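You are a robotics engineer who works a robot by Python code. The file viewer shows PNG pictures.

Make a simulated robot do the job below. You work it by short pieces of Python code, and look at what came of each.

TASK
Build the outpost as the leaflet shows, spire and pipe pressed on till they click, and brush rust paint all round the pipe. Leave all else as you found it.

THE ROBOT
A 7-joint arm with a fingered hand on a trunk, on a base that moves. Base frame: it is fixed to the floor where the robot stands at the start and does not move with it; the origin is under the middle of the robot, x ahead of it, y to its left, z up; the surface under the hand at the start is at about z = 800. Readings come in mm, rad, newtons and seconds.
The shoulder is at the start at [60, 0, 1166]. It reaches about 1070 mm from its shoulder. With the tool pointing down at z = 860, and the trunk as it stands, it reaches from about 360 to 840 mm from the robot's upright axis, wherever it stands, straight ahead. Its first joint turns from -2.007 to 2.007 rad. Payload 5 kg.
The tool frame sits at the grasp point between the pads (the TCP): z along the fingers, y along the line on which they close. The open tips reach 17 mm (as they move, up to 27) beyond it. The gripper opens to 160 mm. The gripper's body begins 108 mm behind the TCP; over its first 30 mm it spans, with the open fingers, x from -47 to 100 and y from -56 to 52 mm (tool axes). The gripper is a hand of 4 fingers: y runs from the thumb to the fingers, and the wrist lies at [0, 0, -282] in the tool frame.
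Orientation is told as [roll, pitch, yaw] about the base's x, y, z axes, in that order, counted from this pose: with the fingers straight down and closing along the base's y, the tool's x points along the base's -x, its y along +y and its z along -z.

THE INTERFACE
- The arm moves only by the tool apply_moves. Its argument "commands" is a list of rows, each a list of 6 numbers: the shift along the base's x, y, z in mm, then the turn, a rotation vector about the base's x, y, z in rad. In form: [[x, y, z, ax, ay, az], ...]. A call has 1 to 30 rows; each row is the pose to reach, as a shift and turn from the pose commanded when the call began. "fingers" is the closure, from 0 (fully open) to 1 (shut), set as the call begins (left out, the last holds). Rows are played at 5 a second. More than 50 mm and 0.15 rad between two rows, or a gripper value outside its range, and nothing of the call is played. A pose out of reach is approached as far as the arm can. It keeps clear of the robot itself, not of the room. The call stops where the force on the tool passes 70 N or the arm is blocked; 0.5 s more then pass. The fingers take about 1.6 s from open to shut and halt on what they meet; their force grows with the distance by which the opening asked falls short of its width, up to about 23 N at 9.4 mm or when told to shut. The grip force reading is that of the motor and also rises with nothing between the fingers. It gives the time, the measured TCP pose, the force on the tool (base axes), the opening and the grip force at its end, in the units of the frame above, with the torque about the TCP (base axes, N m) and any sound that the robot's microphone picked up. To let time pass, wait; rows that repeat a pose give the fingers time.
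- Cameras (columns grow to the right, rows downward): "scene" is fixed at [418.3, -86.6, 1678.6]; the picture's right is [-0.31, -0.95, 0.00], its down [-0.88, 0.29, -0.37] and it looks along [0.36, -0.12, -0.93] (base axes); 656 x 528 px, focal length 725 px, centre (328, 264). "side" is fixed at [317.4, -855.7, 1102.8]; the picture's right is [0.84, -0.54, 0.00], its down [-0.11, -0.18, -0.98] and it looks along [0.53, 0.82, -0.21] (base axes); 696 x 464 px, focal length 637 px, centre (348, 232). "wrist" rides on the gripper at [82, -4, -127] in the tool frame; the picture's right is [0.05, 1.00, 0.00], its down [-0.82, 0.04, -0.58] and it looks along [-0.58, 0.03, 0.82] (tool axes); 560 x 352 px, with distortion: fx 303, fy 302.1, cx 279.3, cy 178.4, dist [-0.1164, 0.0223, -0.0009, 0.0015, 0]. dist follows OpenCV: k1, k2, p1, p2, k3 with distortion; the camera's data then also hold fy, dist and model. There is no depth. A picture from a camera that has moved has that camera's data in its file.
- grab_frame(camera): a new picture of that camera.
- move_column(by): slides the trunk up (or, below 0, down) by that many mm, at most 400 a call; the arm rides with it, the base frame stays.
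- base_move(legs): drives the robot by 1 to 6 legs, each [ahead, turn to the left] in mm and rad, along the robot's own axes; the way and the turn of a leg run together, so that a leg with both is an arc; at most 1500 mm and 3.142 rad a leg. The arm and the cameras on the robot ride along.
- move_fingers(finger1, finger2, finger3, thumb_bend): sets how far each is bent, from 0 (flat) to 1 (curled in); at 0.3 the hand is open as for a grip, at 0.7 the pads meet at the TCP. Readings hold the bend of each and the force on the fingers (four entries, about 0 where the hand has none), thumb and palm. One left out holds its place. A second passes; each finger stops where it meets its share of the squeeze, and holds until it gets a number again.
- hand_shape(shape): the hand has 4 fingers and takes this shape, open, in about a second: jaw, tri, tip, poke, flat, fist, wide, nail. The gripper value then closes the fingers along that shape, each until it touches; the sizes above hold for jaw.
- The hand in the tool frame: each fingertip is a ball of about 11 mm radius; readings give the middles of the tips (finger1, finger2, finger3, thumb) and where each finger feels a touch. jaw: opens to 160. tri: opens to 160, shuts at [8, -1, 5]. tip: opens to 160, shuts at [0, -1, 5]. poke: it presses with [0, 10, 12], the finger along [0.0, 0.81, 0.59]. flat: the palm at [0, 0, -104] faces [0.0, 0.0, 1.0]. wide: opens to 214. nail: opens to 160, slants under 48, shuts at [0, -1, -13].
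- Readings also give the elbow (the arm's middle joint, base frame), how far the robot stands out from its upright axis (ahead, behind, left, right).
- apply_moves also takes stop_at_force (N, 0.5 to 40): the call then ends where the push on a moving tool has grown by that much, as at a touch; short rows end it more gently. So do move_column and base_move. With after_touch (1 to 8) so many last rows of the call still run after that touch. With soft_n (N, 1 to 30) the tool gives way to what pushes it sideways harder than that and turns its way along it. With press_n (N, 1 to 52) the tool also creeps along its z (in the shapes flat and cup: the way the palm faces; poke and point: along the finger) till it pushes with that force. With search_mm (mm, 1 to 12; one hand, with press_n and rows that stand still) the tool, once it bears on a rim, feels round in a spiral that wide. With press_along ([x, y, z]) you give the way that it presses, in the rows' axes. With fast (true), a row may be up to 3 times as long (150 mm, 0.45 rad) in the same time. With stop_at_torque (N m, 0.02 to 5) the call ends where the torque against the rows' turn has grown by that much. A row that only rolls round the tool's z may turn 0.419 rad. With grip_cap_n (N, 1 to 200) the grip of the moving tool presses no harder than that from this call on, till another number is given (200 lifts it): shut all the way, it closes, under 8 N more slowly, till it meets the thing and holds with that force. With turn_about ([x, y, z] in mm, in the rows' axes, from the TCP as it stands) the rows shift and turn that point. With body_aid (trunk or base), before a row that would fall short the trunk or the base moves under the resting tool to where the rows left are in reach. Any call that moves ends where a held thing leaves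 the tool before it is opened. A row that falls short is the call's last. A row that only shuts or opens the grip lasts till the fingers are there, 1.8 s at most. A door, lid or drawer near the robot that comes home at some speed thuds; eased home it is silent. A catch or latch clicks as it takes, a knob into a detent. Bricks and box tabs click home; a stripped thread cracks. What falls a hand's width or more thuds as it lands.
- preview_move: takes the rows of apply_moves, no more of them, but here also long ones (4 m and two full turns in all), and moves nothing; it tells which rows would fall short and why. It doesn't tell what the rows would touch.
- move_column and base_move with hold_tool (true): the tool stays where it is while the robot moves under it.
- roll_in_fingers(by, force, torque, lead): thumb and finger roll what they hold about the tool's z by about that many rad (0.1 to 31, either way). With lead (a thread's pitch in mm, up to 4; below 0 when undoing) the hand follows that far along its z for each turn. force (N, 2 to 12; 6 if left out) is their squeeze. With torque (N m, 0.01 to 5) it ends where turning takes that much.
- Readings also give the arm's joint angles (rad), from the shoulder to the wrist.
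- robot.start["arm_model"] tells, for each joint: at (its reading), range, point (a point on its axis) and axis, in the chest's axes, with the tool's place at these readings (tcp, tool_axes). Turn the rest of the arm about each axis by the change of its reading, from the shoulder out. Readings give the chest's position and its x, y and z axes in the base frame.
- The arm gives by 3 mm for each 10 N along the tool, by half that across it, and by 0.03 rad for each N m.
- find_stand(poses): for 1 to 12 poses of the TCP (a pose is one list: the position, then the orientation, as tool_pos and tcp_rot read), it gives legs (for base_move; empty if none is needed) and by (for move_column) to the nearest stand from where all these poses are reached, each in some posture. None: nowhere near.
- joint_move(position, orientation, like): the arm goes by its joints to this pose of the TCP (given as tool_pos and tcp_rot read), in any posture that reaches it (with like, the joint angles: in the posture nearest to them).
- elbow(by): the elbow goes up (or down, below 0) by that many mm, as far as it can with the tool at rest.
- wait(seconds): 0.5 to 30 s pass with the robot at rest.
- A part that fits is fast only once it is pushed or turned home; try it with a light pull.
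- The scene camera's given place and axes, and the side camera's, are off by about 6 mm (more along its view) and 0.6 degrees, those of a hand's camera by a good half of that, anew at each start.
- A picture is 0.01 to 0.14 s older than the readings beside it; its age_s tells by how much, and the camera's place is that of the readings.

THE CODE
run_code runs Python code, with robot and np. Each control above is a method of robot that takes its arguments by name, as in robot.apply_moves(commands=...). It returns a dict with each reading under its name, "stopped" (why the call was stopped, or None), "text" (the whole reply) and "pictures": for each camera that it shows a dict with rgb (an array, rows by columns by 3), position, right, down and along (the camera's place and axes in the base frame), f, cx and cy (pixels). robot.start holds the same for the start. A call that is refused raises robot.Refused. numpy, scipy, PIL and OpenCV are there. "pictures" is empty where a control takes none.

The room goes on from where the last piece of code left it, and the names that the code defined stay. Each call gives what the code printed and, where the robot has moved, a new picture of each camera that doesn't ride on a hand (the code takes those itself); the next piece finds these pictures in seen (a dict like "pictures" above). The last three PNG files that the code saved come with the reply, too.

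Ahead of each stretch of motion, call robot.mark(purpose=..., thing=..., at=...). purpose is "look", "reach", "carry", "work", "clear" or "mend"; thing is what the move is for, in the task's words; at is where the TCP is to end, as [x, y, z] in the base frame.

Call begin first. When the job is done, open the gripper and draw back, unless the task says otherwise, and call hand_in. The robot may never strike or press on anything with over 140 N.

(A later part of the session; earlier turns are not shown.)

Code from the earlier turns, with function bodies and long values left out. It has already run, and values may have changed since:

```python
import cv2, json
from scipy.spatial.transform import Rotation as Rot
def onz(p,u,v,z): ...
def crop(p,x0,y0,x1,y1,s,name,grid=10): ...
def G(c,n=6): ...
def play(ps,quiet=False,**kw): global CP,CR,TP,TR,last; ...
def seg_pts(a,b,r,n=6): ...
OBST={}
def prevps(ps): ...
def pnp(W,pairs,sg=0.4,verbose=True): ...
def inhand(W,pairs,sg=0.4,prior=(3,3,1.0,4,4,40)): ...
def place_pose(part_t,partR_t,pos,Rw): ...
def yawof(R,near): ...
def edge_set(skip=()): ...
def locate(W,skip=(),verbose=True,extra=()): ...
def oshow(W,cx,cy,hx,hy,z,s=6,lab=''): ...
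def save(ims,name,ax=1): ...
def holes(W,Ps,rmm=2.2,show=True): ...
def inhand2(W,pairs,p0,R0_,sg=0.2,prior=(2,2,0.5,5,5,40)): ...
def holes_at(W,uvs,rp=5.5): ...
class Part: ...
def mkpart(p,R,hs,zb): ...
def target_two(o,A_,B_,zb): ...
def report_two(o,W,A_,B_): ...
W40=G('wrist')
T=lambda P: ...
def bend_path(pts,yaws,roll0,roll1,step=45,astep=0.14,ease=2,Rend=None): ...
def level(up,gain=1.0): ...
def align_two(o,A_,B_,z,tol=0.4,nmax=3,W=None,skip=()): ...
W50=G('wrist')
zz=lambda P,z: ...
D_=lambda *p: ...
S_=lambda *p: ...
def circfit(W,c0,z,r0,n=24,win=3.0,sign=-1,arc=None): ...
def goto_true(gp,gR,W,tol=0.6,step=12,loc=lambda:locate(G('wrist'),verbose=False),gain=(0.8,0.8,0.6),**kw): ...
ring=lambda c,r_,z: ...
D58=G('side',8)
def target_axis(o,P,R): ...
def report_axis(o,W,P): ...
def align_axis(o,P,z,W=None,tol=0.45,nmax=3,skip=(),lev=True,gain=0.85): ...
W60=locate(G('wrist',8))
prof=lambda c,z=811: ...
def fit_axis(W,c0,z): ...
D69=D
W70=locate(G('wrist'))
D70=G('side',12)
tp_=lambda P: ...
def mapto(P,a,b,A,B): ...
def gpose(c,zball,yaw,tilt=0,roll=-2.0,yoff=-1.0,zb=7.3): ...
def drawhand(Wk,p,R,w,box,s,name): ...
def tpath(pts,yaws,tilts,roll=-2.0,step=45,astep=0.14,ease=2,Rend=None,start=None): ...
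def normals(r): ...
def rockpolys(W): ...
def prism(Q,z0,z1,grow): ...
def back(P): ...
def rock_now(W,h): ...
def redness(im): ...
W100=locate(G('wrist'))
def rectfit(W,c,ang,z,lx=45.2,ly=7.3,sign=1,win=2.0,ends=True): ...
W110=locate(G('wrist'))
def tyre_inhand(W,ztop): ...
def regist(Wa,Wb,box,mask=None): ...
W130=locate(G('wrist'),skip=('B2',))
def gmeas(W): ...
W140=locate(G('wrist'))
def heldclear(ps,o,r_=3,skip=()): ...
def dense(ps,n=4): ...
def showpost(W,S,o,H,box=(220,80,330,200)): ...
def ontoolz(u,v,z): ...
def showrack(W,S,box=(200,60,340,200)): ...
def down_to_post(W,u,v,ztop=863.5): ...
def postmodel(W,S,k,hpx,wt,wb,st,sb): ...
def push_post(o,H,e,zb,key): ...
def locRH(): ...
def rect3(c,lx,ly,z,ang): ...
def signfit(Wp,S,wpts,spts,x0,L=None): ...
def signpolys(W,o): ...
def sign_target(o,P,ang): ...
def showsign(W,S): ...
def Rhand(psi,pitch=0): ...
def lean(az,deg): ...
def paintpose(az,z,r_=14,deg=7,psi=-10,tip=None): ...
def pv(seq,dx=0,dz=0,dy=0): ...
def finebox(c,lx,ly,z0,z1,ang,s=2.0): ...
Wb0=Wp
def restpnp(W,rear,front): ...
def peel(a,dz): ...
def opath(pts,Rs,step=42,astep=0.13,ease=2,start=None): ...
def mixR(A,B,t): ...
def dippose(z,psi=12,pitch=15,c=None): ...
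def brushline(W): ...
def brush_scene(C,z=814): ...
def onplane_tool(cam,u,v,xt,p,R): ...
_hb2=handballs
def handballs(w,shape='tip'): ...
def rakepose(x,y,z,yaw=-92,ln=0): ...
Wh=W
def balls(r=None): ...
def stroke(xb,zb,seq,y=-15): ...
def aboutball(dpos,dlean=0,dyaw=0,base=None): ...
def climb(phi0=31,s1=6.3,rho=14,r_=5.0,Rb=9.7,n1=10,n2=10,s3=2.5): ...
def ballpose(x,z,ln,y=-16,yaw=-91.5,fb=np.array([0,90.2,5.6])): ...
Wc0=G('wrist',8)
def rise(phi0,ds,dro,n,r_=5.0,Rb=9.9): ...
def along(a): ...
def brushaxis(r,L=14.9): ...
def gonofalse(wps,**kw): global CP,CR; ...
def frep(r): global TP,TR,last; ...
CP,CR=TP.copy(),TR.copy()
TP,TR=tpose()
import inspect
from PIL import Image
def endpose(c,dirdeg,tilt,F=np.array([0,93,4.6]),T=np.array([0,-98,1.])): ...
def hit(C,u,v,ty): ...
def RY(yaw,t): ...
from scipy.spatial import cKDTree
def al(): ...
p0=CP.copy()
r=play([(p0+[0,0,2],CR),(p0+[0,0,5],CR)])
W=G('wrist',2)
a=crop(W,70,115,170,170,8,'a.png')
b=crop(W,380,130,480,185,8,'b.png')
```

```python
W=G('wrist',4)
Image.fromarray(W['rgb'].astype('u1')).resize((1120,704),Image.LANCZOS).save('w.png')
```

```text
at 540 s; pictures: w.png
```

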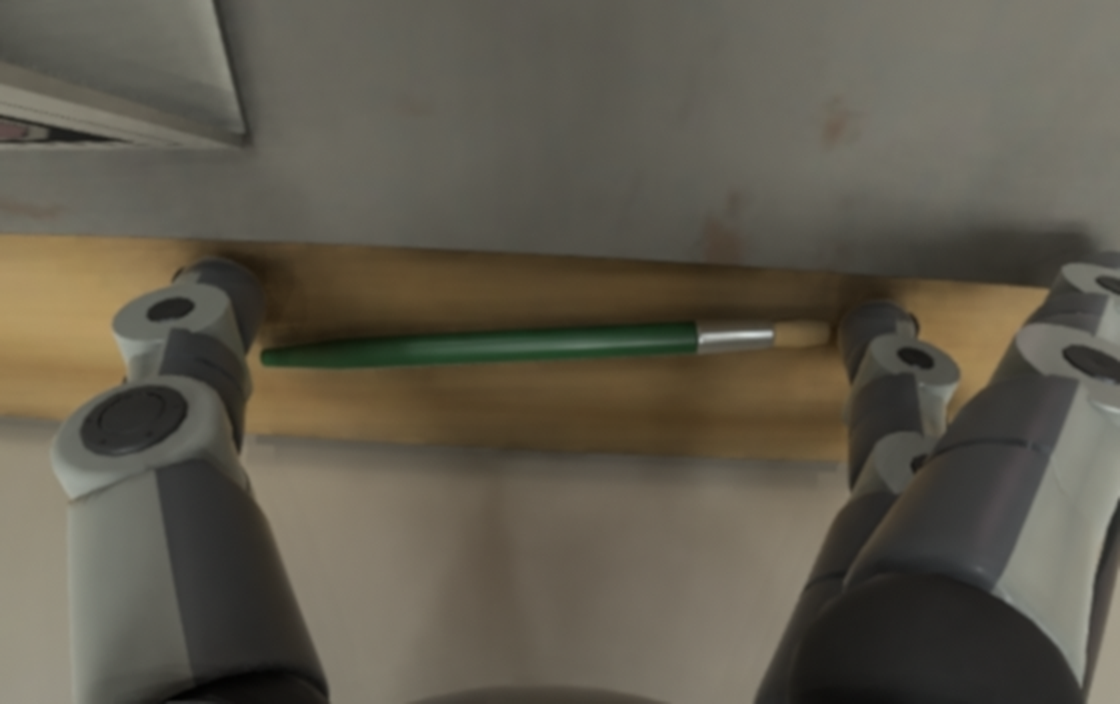

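```python
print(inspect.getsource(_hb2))
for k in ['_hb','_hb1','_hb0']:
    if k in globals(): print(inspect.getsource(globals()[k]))
import os;print(sorted(os.listdir('.')))
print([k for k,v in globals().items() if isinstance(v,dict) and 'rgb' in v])
bt3=onz(W,414.3,166.5,805.3);bb3=onz(W,130.7,178.5,805.3);print(bt3,bb3,np.linalg.norm(bt3-bb3))
```

```text
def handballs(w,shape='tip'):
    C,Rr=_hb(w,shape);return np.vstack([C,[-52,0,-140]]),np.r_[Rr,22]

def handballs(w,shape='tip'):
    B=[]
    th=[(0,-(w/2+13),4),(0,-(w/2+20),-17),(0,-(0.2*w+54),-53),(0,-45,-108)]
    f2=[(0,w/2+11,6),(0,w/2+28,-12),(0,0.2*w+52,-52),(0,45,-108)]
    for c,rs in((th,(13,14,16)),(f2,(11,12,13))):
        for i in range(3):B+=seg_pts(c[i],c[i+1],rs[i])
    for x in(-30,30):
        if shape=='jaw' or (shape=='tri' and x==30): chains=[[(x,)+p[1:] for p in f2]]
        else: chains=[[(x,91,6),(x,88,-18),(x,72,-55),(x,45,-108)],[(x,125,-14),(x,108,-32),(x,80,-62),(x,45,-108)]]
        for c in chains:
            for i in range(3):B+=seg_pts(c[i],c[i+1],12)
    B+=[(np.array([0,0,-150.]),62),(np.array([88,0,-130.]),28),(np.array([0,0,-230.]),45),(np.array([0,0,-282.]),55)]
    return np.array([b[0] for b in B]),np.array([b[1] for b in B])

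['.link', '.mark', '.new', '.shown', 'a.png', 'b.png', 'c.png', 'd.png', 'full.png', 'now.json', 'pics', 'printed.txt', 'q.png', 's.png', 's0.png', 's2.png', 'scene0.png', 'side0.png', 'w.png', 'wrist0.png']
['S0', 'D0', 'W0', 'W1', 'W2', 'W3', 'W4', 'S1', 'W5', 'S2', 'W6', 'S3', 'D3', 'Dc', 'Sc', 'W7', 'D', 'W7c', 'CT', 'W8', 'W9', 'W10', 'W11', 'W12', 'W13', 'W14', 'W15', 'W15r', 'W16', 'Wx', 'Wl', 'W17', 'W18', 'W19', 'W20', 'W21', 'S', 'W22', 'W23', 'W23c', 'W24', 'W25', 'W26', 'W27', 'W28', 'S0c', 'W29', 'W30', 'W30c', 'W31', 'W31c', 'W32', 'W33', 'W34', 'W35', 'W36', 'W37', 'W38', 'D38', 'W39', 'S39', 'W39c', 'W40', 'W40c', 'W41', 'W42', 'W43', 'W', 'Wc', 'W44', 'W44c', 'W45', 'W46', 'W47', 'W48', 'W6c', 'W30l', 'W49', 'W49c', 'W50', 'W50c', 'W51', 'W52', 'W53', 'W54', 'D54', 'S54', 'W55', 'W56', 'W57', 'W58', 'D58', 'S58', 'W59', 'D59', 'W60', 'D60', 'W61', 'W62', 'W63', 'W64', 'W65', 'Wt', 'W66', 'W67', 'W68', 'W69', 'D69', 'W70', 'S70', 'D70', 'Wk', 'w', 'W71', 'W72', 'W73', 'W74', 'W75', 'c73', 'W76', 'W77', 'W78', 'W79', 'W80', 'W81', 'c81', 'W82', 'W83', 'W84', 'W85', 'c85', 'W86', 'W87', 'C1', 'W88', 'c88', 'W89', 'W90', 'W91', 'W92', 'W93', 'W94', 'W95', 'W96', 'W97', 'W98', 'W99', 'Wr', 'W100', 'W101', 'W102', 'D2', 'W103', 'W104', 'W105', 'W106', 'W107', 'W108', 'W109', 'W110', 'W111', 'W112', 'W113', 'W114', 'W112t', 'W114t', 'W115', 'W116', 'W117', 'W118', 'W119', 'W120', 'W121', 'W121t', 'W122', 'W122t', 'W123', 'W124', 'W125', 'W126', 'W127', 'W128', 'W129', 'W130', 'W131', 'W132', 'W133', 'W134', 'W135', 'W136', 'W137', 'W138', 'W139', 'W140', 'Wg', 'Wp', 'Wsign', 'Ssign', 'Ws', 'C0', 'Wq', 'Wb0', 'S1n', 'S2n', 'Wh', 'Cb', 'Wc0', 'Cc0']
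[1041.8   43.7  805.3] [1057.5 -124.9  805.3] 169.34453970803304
at 540 s; pictures: none, as the robot has not moved
```

```python
save([cv2.resize(x['rgb'].astype('u1'),None,fx=1.6,fy=1.6,interpolation=cv2.INTER_CUBIC) for x in (Wb0,Wh,Wc0)],'a.png',0)
save([cv2.resize(x['rgb'].astype('u1'),None,fx=1.2,fy=1.2,interpolation=cv2.INTER_CUBIC) for x in (D58,D69,D70)],'b.png',0)
save([np.concatenate([x['rgb'].astype('u1') for x in row],1) for row in ((W40,W50),(W60,W70),(W100,W110),(W130,W140))],'c.png',0)
```

```text
at 540 s; pictures: a.png, b.png, c.png
```

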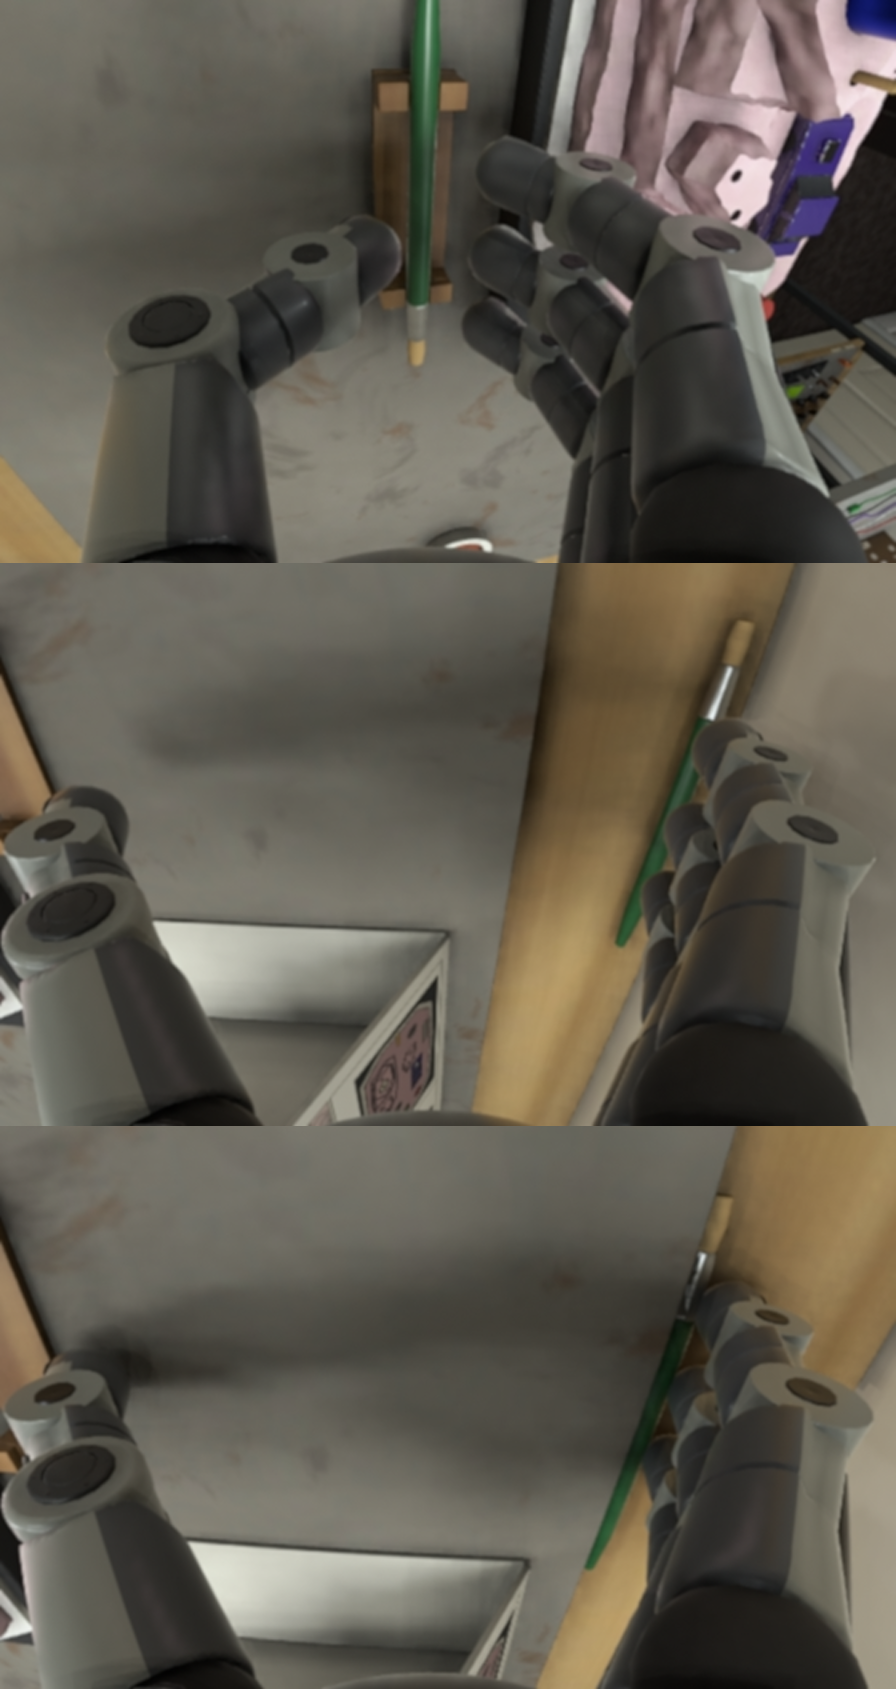

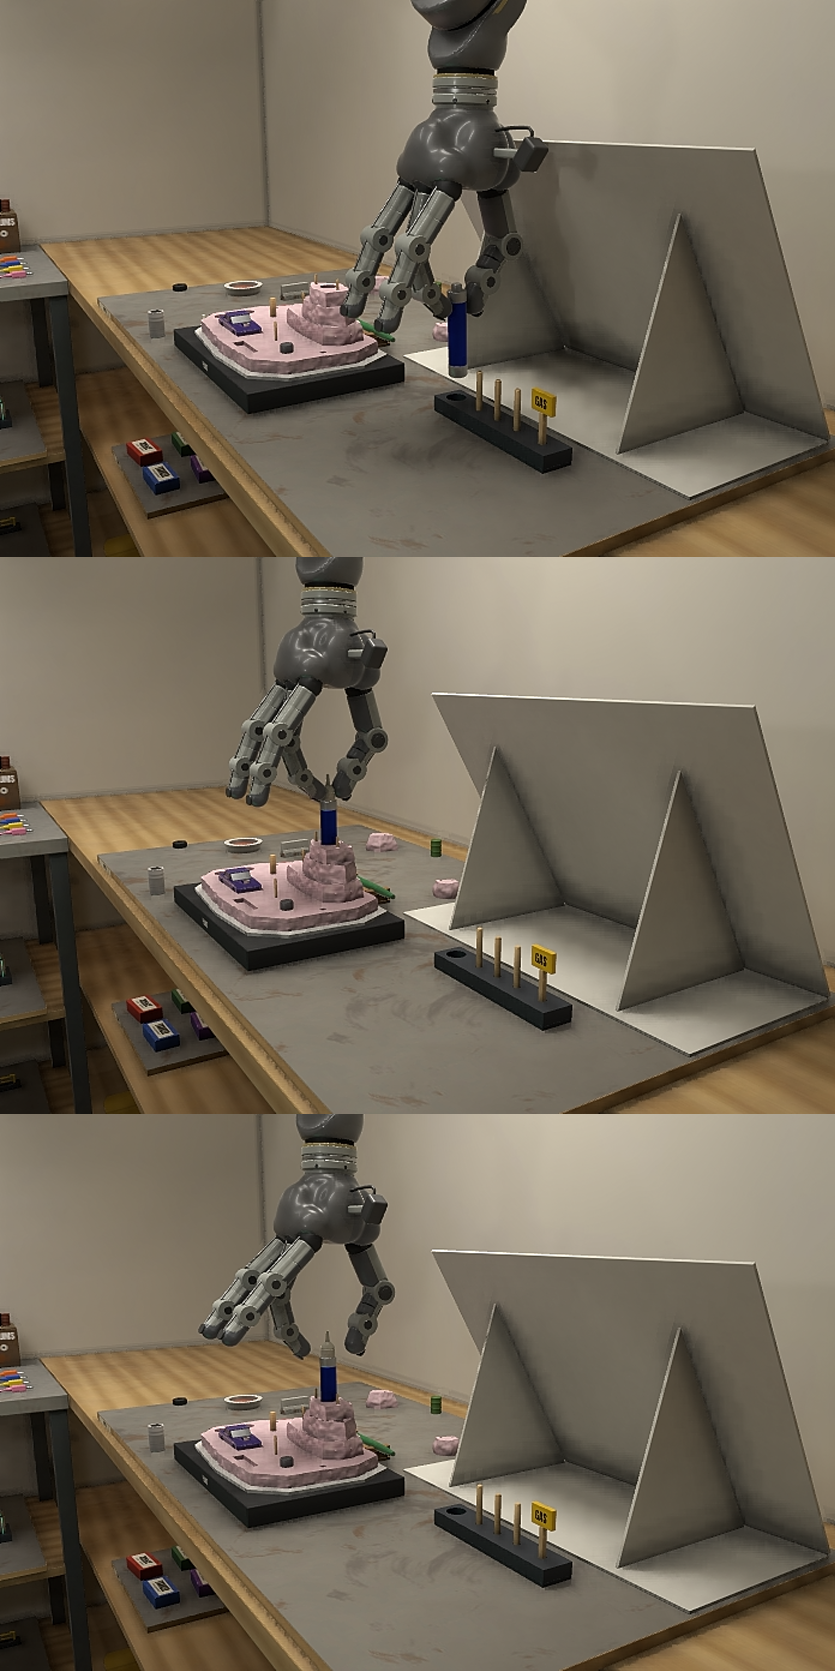

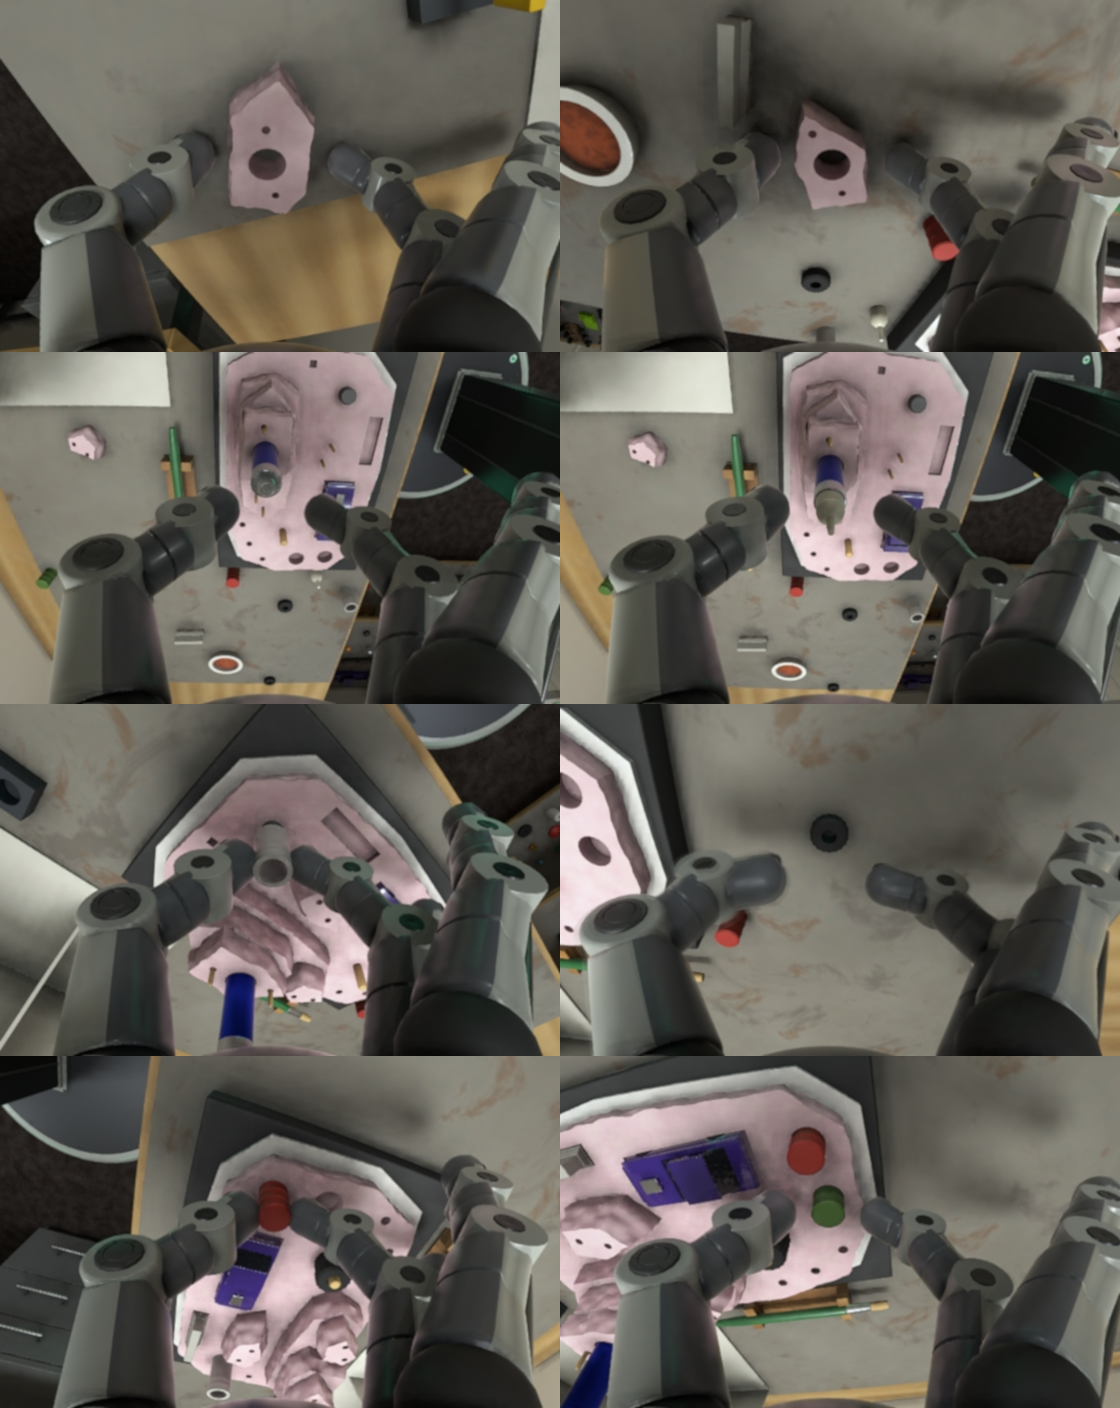

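```python
d=(bt3-bb3)/np.linalg.norm(bt3-bb3);n=np.array([d[1],-d[0],0]);dirdeg=np.degrees(np.arctan2(d[1],d[0]));print(dirdeg)
def handpts(fb=(0,95,5),tb=(0,-92,4)):
    B=[]
    ch=[([fb,(0,92,-19),(0,74,-55),(0,45,-108)],11),([tb,(0,-88,-19),(0,-76,-56),(0,-45,-108)],14)]+[([(x,129,-19),(x,110,-35),(x,82,-63),(x,45,-108)],11) for x in(-30,30)]
    for c,r_ in ch:
        for i in range(3):B+=seg_pts(c[i],c[i+1],r_)
    B+=[(np.array([0,0,-145.]),58),(np.array([88,0,-130.]),28),(np.array([0,0,-230.]),45),(np.array([0,0,-282.]),55)]+[(np.array([-62,y,z]),6) for y in(-12,12) for z in(-122,-152)]
    return np.array([b[0] for b in B]),np.array([b[1] for b in B])
CE,RE_=handpts()
KT={k:cKDTree(o) for k,o in OBST.items()}
def clr(ps,keys=None,top=3,C=None):
    C,Rr=(CE,RE_) if C is None else C
    P=np.concatenate([p+C@R.T for p,R in ps]);rr=np.tile(Rr,len(ps))
    o={k:(t.query(P)[0]-rr).min() for k,t in KT.items()};o['wall']=(1097.6+0.02*P[:,1]-P[:,0]-rr).min()
    print('clear',[(k,round(v,1)) for k,v in sorted(o.items(),key=lambda kv:kv[1])[:top]])
for tilt in (10,12,14):
    c=bb3+d*(-11.5-1+94.2);c[2]=812.6
    pE,RE=endpose(c,dirdeg,tilt,F=np.array([0,95.4,2.4]),T=np.array([0,-93,4.]));print(tilt,pE,(pE+RE@[30,129,-19]).round(1),(pE+RE@[0,0,-282]).round(0));clr([(pE,RE)]);print(pv([(pE,RE)]))
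```

```text
95.29936053853436
10 [1049.5  -44.7  815.8] [1005.    80.8  828.2] [1000.  -47. 1093.]
clear [('wall', 0.4), ('stand', 28.4), ('rest', 138.2)]
every row is in reach
12 [1049.4  -44.8  815.7] [1004.5   80.8  827. ] [ 991.  -48. 1092.]
clear [('wall', 5.1), ('stand', 26.9), ('rest', 132.7)]
every row is in reach
14 [1049.2  -44.8  815.7] [1004.    80.7  825.8] [ 981.  -49. 1089.]
clear [('wall', 9.8), ('stand', 25.8), ('rest', 127.3)]
every row is in reach
at 540 s; pictures: scene, side
```

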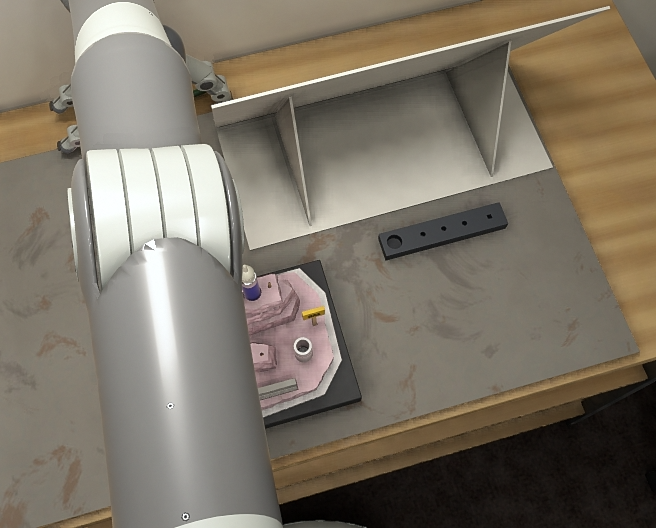

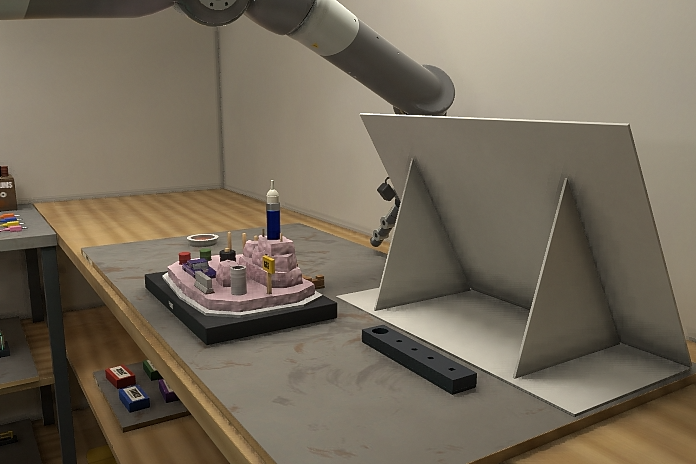

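```python
r=robot.move_fingers(finger2=0.22,thumb_bend=0.265)
c=bb3+d*(-11.5-1+94.2);c[2]=812.6
pE,RE=endpose(c,dirdeg,13,F=np.array([0,95.4,2.4]),T=np.array([0,-93,4.]))
robot.mark(purpose='mend',thing='brush',at=[float(v) for v in pE])
ps=opath([CP+[1,-2,9],(CP+pE)/2+[0,-2,13],pE+[-1,0,11],pE+[-1,0,2.5]],[CR,mixR(CR,RE,0.5),RE,RE],step=8,astep=0.05,ease=1);print(len(ps));clr(ps)
r=play(ps);al()
W=G('wrist',4)
a=crop(W,60,115,160,170,8,'a.png');b=crop(W,380,130,480,185,8,'b.png');save([a,b],'a.png',0)
```

```text
7
clear [('wall', 5.4), ('stand', 26.3), ('rest', 130.7)]
t 542.7 true [1048.4  -45.1  818.7] err [ 0.1 -0.4  0.5] [ 6. -3. -3.] F [0.4, 0.0, 0.3] w 214.6 grip 0.0 ff [0.0, 0.0, 0.1, 0.1, 0.0, 0.0] 
[1.2, 100.4, 1.4] [-0.3, -97.9, 0.9] finger: along 11.3 side -2.0 z 816.8 thumb: along 17.7 side -1.7 z 818.2
at 543 s; pictures: scene, side, b.png, a.png
```

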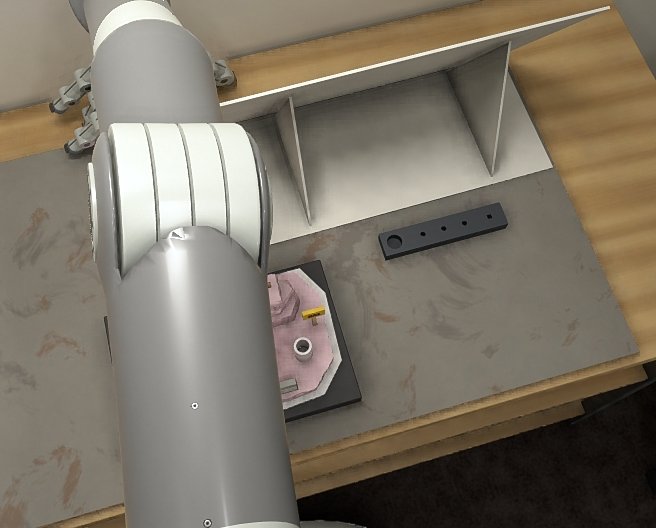

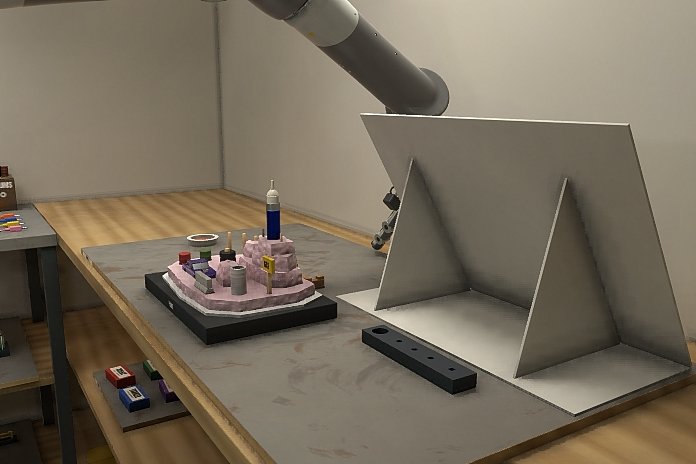

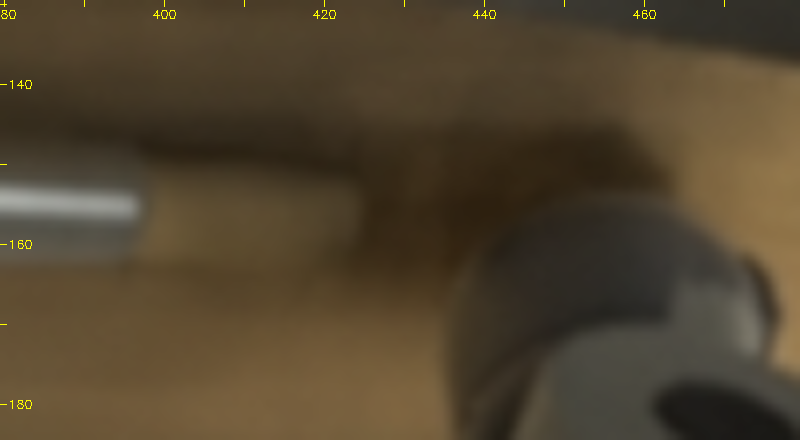

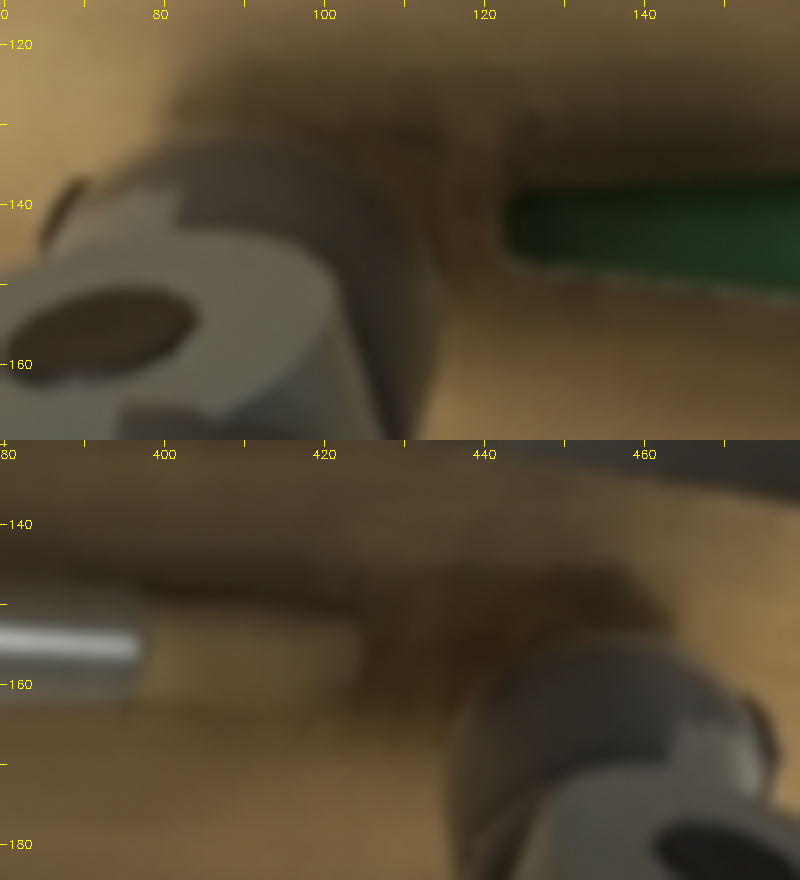

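```python
bt3=onz(W,424.3,157.3,804.8);bb3=onz(W,122.5,143,804.8);print(bt3,bb3,np.linalg.norm(bt3-bb3))
d=(bt3-bb3)/np.linalg.norm(bt3-bb3);n=np.array([d[1],-d[0],0])
def alc():
    F=TP+TR@[0,95.4,5];T=TP+TR@[0,-93,4]
    print('at contact: finger along',round((F-bt3)@d,1),'side',round((F-bt3)@n,1),'z',F[2].round(1),'| thumb along',round((bb3-T)@d,1),'side',round((T-bb3)@n,1),'z',T[2].round(1));return F,T
F,T=alc()
```

```text
[1042.2   41.9  804.8] [1058.3 -128.   804.8] 170.64748476354634
at contact: finger along 8.1 side -0.2 z 813.6 | thumb along 9.6 side -1.8 z 815.1
at 543 s; pictures: none, as the robot has not moved
```

```python
def two(dF,dT,base=None,Ft=np.array([0,95.4,5]),Tt=np.array([0,-93,4.])):
    p,R=(CP,CR) if base is None else base
    F=p+R@Ft;T=p+R@Tt;F2=F+np.array(dF,float);T2=T+np.array(dT,float)
    a=(F-T)/np.linalg.norm(F-T);b=(F2-T2)/np.linalg.norm(F2-T2);ax=np.cross(a,b);s=np.linalg.norm(ax)
    D=Rot.from_rotvec(ax/s*np.arctan2(s,a@b)).as_matrix() if s>1e-9 else np.eye(3)
    return T2-D@R@Tt,D@R
r=play([two(n*0.2+[0,0,-3.0],n*1.7+[0,0,-2.3])]);F,T=alc()
```

```text
t 543.3 true [1049.5  -43.3  816.1] err [0.3 1.4 0.6] [ 7. -3.  0.] F [1.0, 0.5, 0.7] w 214.6 grip 0.0 ff [0.1, 0.0, 0.0, 0.0, 0.0, 0.0] 
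at contact: finger along 9.9 side -0.0 z 810.7 | thumb along 7.9 side 0.6 z 812.8
at 543 s; pictures: scene, side
```

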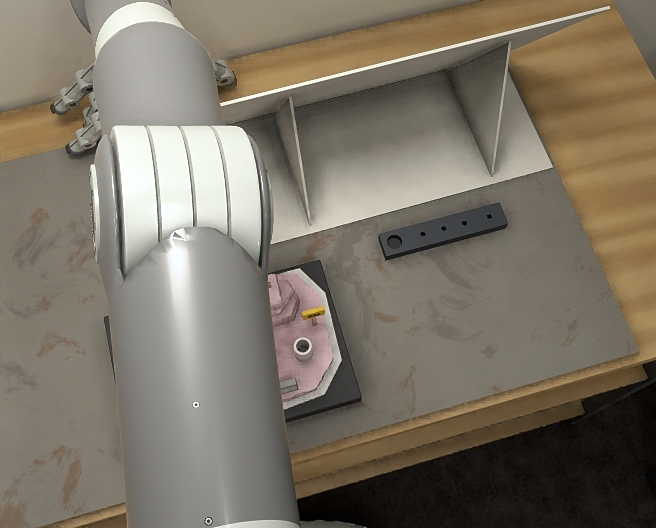

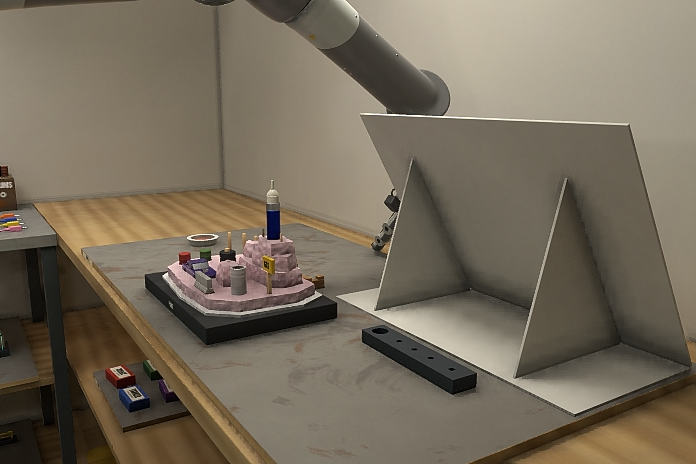

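```python
r=play([two([0,0,-0.9],[0,0,0])]);F,T=alc()
r=robot.move_fingers(finger2=0.295,thumb_bend=0.305);frep(r);al()
r=robot.wait(seconds=0.5);frep(r);al()
W=G('wrist',3);W0=W
a=crop(W,70,115,170,170,8,'a.png');b=crop(W,380,130,480,185,8,'b.png');save([a,b],'a.png',0)
```

```text
t 543.7 true [1049.9  -42.8  816.4] err [0.7 1.9 1.2] [6. 1. 0.] F [-0.4, -0.1, -0.3] w 214.6 grip 0.0 ff [0.1, 0.1, 0.0, 0.0, 0.0, 0.1] 
at contact: finger along 10.3 side 0.4 z 810.4 | thumb along 7.4 side 1.0 z 813.5
545.0 [0.1, 1.9, 0.0, 0.0, 1.6, 0.0] [-0.2, -0.5, 0.6] [[29.8, 129.3, -19.0], [-0.2, 94.2, 5.4], [-30.1, 129.3, -19.0]] ['bend: [0.0, 0.27, 0.0, 0.31]', 'touch: [-, [1.1, 86.5, 7.4], -, [1.0, -83.5, 10.1]]']
[[1002.5, 83.4, 826.8], [1040.6, 51.6, 810.3], [1060.6, 89.3, 840.3]]
n [-0.  -1.  -0.3] len 8.1 az -90 el -15
n [-0.   0.8 -0.6] len 11.9 az 91 el -40
brush axis by touch [[1040.5, 37.3, 806.3]]
[-0.2, 94.2, 5.4] [0.1, -92.7, 2.6] finger: along 9.8 side -0.6 z 810.3 thumb: along 6.4 side -0.7 z 815.4
545.5 [0.1, 1.7, 0.0, 0.1, 1.7, 0.1] [-0.3, 0.5, 1.6] [[29.8, 129.3, -19.0], [-0.1, 92.5, 4.6], [-30.1, 129.3, -19.0]] ['bend: [0.0, 0.28, 0.0, 0.27]', 'touch: [-, [0.9, 86.2, 7.7], -, [1.7, -85.1, 10.7]]']
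[[1002.4, 83.2, 827.0], [1040.4, 49.7, 811.4], [1060.5, 89.1, 840.6]]
n [ 0.1 -0.9 -0.4] len 7.1 az -87 el -26
n [-0.1  0.7 -0.7] len 10.7 az 97 el -41
brush axis by touch [[1041.2, 36.4, 804.7]]
[-0.1, 92.5, 4.6] [-0.1, -93.2, 4.0] finger: along 7.9 side -1.0 z 811.4 thumb: along 7.1 side -0.3 z 814.6
at 545 s; pictures: scene, side, b.png, a.png
```

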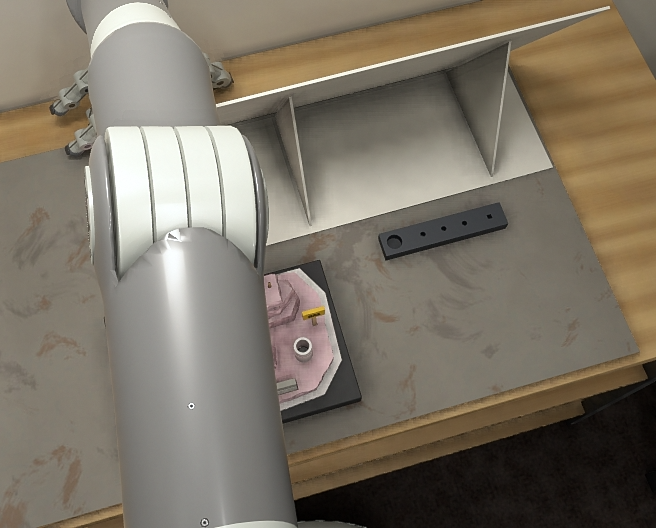

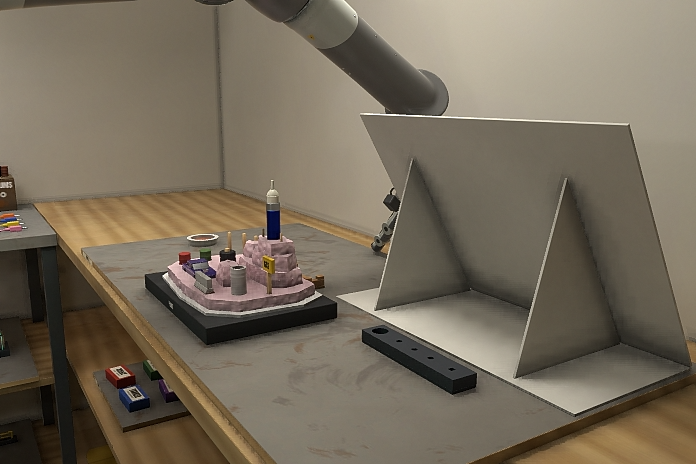

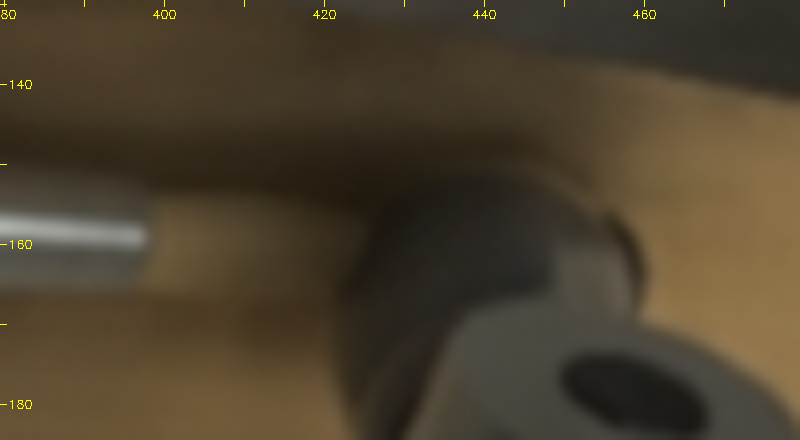

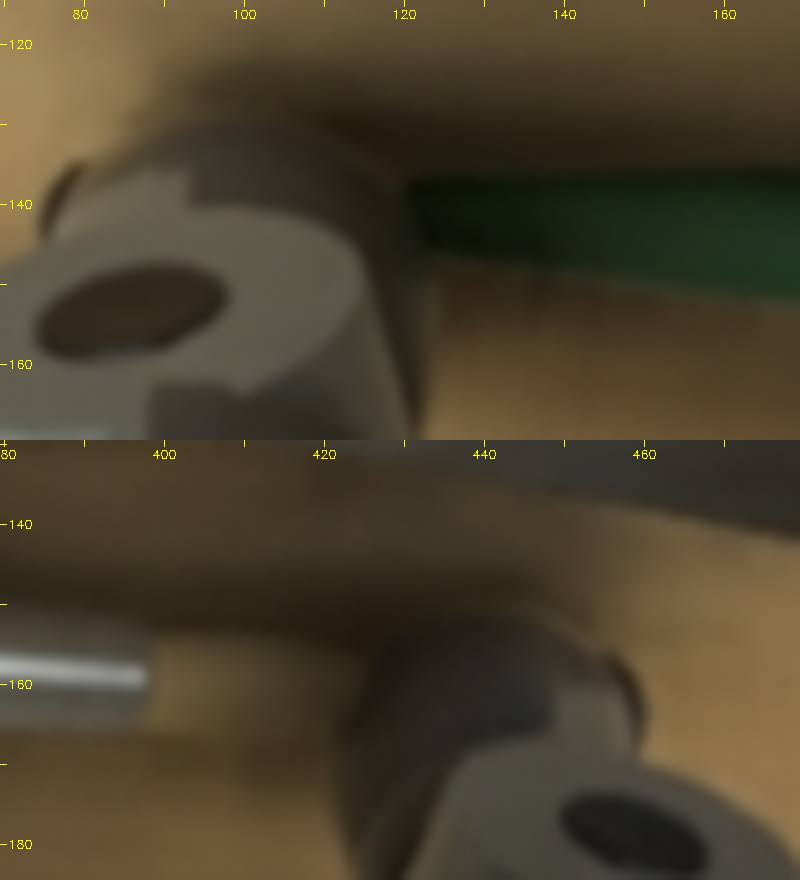

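```python
base=(CP.copy(),CR.copy())
r=play([two([0,0,-0.5],[0,0,-2.8],base)]);frep(r);al()
```

```text
t 546.0 true [1047.5  -41.8  813.9] err [-1.7  2.9  0.4] [ 2. -6. -1.] F [0.0, -1.0, 3.8] w 210.6 grip 2.4 ff [0.1, 2.8, 0.0, 0.1, 2.1, 0.0] 
   >> touch: [-, [1.2, 89.0, 9.3], -, [0.8, -86.3, 8.3]]
546.0 [0.1, 2.8, 0.0, 0.1, 2.1, 0.0] [0.0, -1.0, 3.8] [[29.8, 129.3, -19.0], [-0.1, 92.5, 4.6], [-30.1, 129.3, -19.0]] ['bend: [0.0, 0.28, 0.0, 0.27]', 'touch: [-, [1.2, 89.0, 9.3], -, [0.8, -86.3, 8.3]]']
[[1001.7, 83.7, 825.2], [1039.7, 50.4, 809.2], [1059.7, 89.4, 839.0]]
n [ 0.  -0.6 -0.8] len 6.0 az -87 el -54
n [-0.   0.9 -0.5] len 8.6 az 93 el -29
brush axis by touch [[1040.1, 41.7, 797.1]]
[-0.1, 92.5, 4.6] [0.2, -93.8, 4.2] finger: along 8.7 side -1.7 z 809.2 thumb: along 7.0 side -1.5 z 810.0
at 546 s; pictures: scene, side
```

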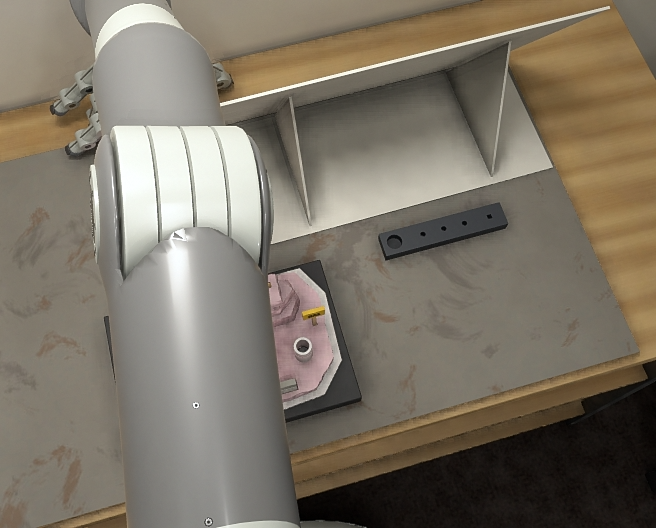

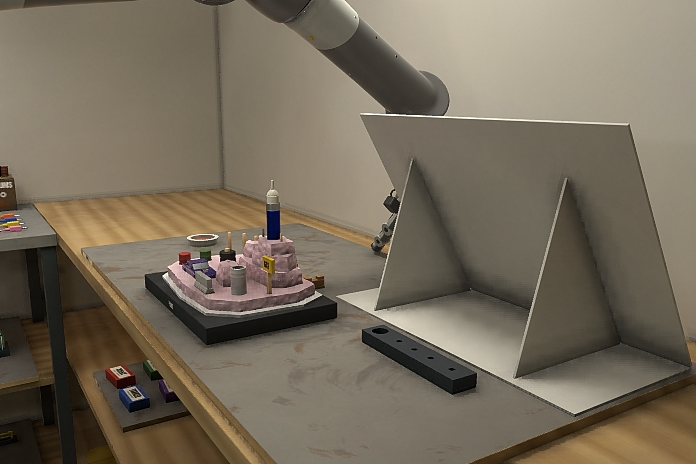

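```python
base=(CP.copy(),CR.copy())
r=play([two([0,0,4],[0,0,-0.6],base),two([0,0,10],[0,0,-0.6],base)]);frep(r);al()
W=G('wrist',2)
a=crop(W,70,115,170,170,8,'a.png');b=crop(W,380,130,480,185,8,'b.png');save([a,b],'a.png',0)
Image.fromarray(W['rgb'].astype('u1')).resize((1120,704),Image.LANCZOS).save('w.png')
```

```text
t 547.3 true [1049.1  -42.5  819. ] err [-0.2  2.5  0.2] [-4. -3. -3.] F [0.1, 0.4, 0.1] w 211.8 grip 1.1 ff [0.1, 1.1, 0.0, 0.0, 1.5, 0.0] STOP stopped in row 2: the held thing left the tool; the commanded pose is 
   >> touch: [-, [0.3, 81.5, 6.1], -, [1.4, -88.6, 7.5]]
547.3 [0.1, 1.1, 0.0, 0.0, 1.5, 0.0] [0.1, 0.4, 0.1] [[29.8, 129.3, -19.0], [-0.1, 89.5, 6.7], [-30.1, 129.3, -19.0]] ['bend: [0.0, 0.3, 0.0, 0.29]', 'touch: [-, [0.3, 81.5, 6.1], -, [1.4, -88.6, 7.5]]']
[[1003.6, 82.3, 836.8], [1042.1, 46.9, 816.7], [1061.7, 87.2, 850.4]]
n [ 0. -1.  0.] len 8.0 az -88 el 1
n [-0.1  0.8 -0.6] len 8.8 az 93 el -36
brush axis by touch [[1042.5, 32.0, 817.0]]
[-0.1, 89.5, 6.7] [0.4, -95.5, 2.1] finger: along 5.0 side 0.4 z 816.7 thumb: along 9.4 side -0.9 z 812.3
at 547 s; pictures: scene, side, b.png, a.png, w.png
```

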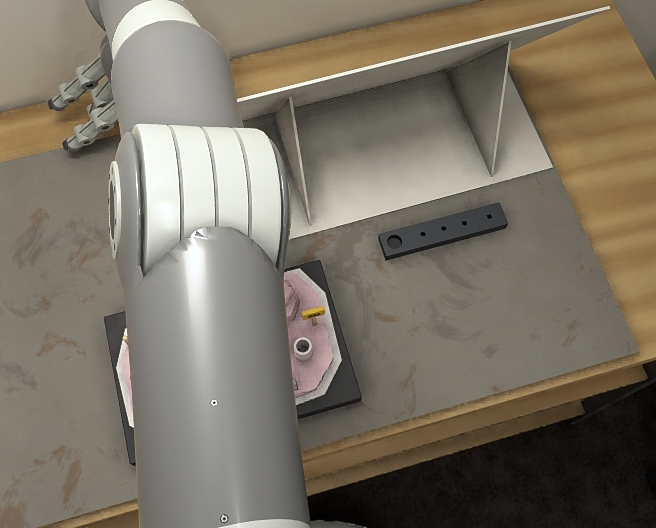

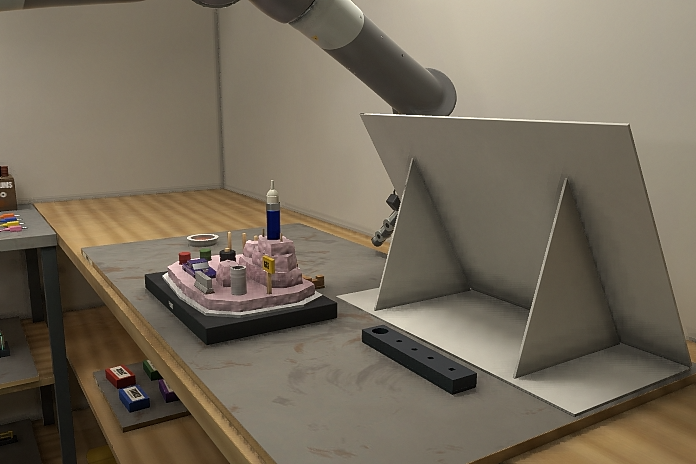

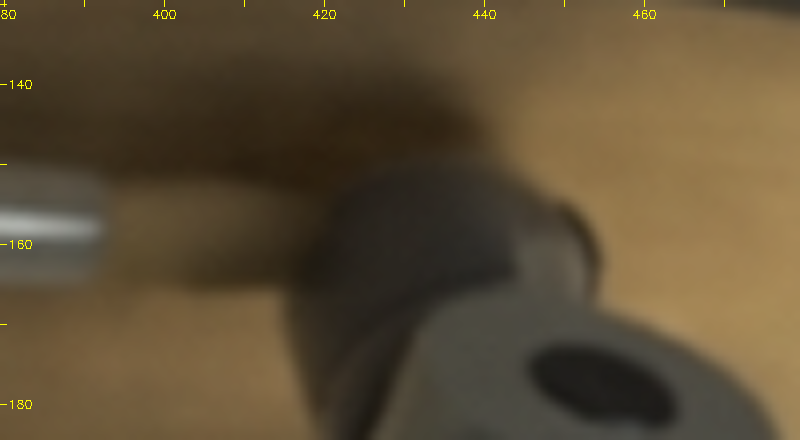

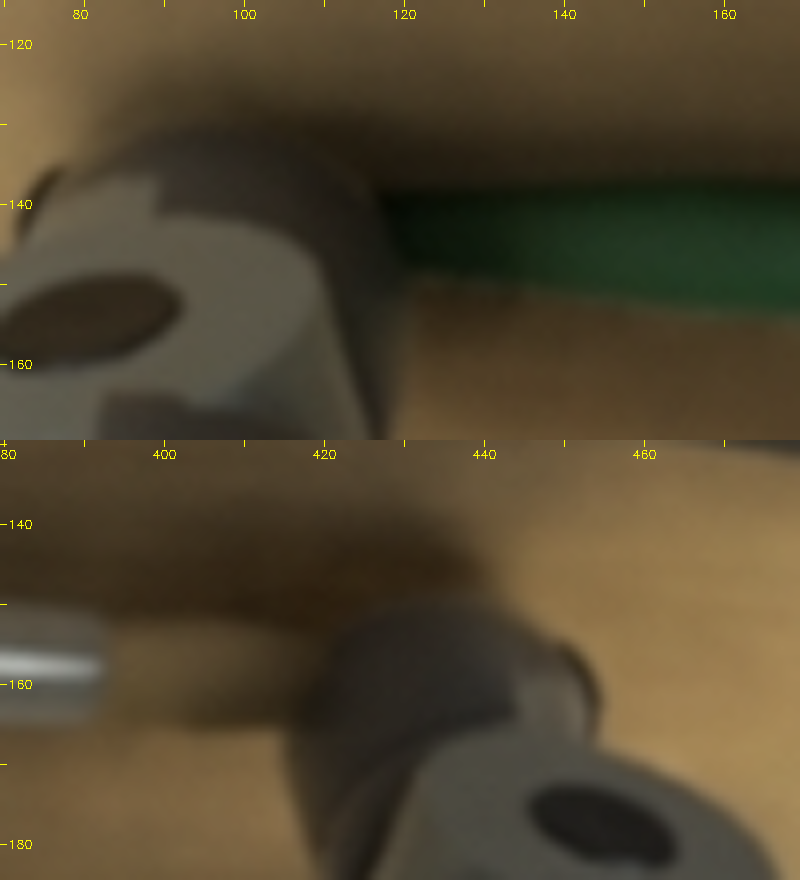

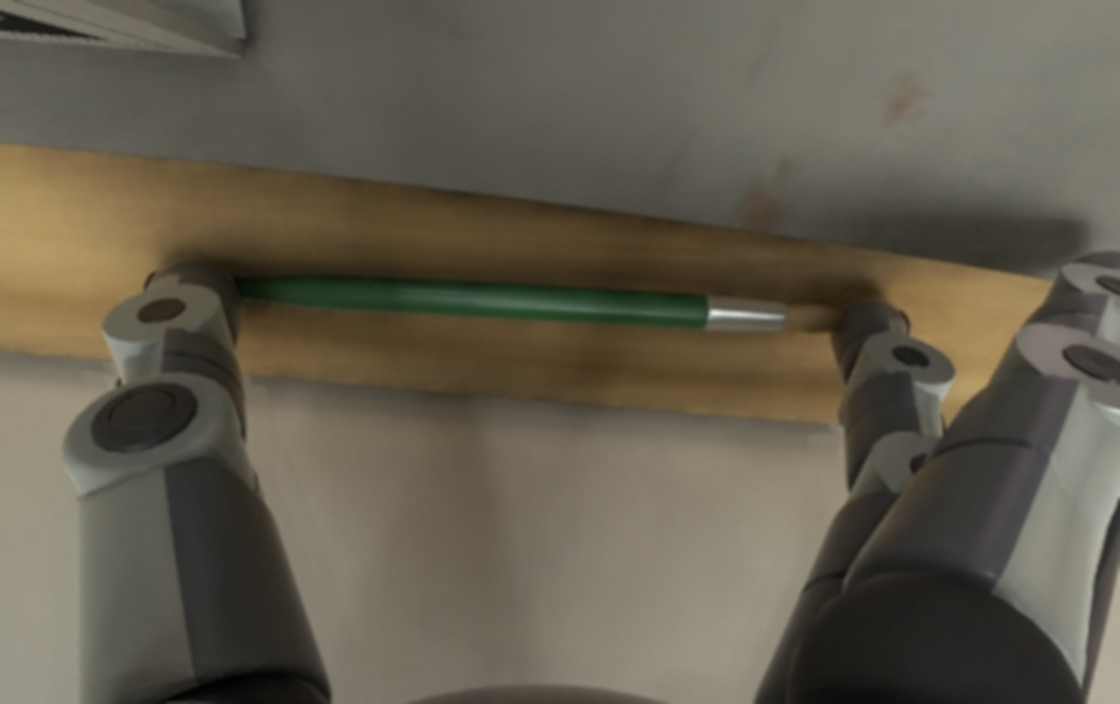

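```python
r=robot.move_fingers(finger2=0.312);frep(r);al()
W=G('wrist',2)
a=crop(W,70,115,170,170,8,'a.png');b=crop(W,380,130,480,185,8,'b.png');save([a,b],'a.png',0)
print(CP,TP)
```

```text
548.6 [0.0, 2.6, 0.0, 0.0, 3.2, 0.0] [0.6, 0.0, 2.5] [[29.8, 129.3, -19.0], [-0.1, 89.5, 6.7], [-30.1, 129.3, -19.0]] ['bend: [0.0, 0.3, 0.0, 0.3]', 'touch: [-, [1.4, 82.8, 6.0], -, [3.3, -91.9, 10.4]]']
[[1003.6, 82.6, 836.9], [1042.1, 47.2, 816.9], [1061.7, 87.5, 850.6]]
n [-0.1 -1.   0. ] len 6.9 az -98 el 0
n [-0.3  0.2 -0.9] len 7.6 az 148 el -71
brush axis by touch [[1040.0, 32.4, 817.0]]
[-0.1, 89.5, 6.7] [-0.3, -93.1, 3.8] finger: along 5.2 side 0.4 z 816.9 thumb: along 6.7 side 0.2 z 811.4
[1049.3  -45.1  818.8] [1049.1  -42.3  819.3]
at 549 s; pictures: scene, side, b.png, a.png
```

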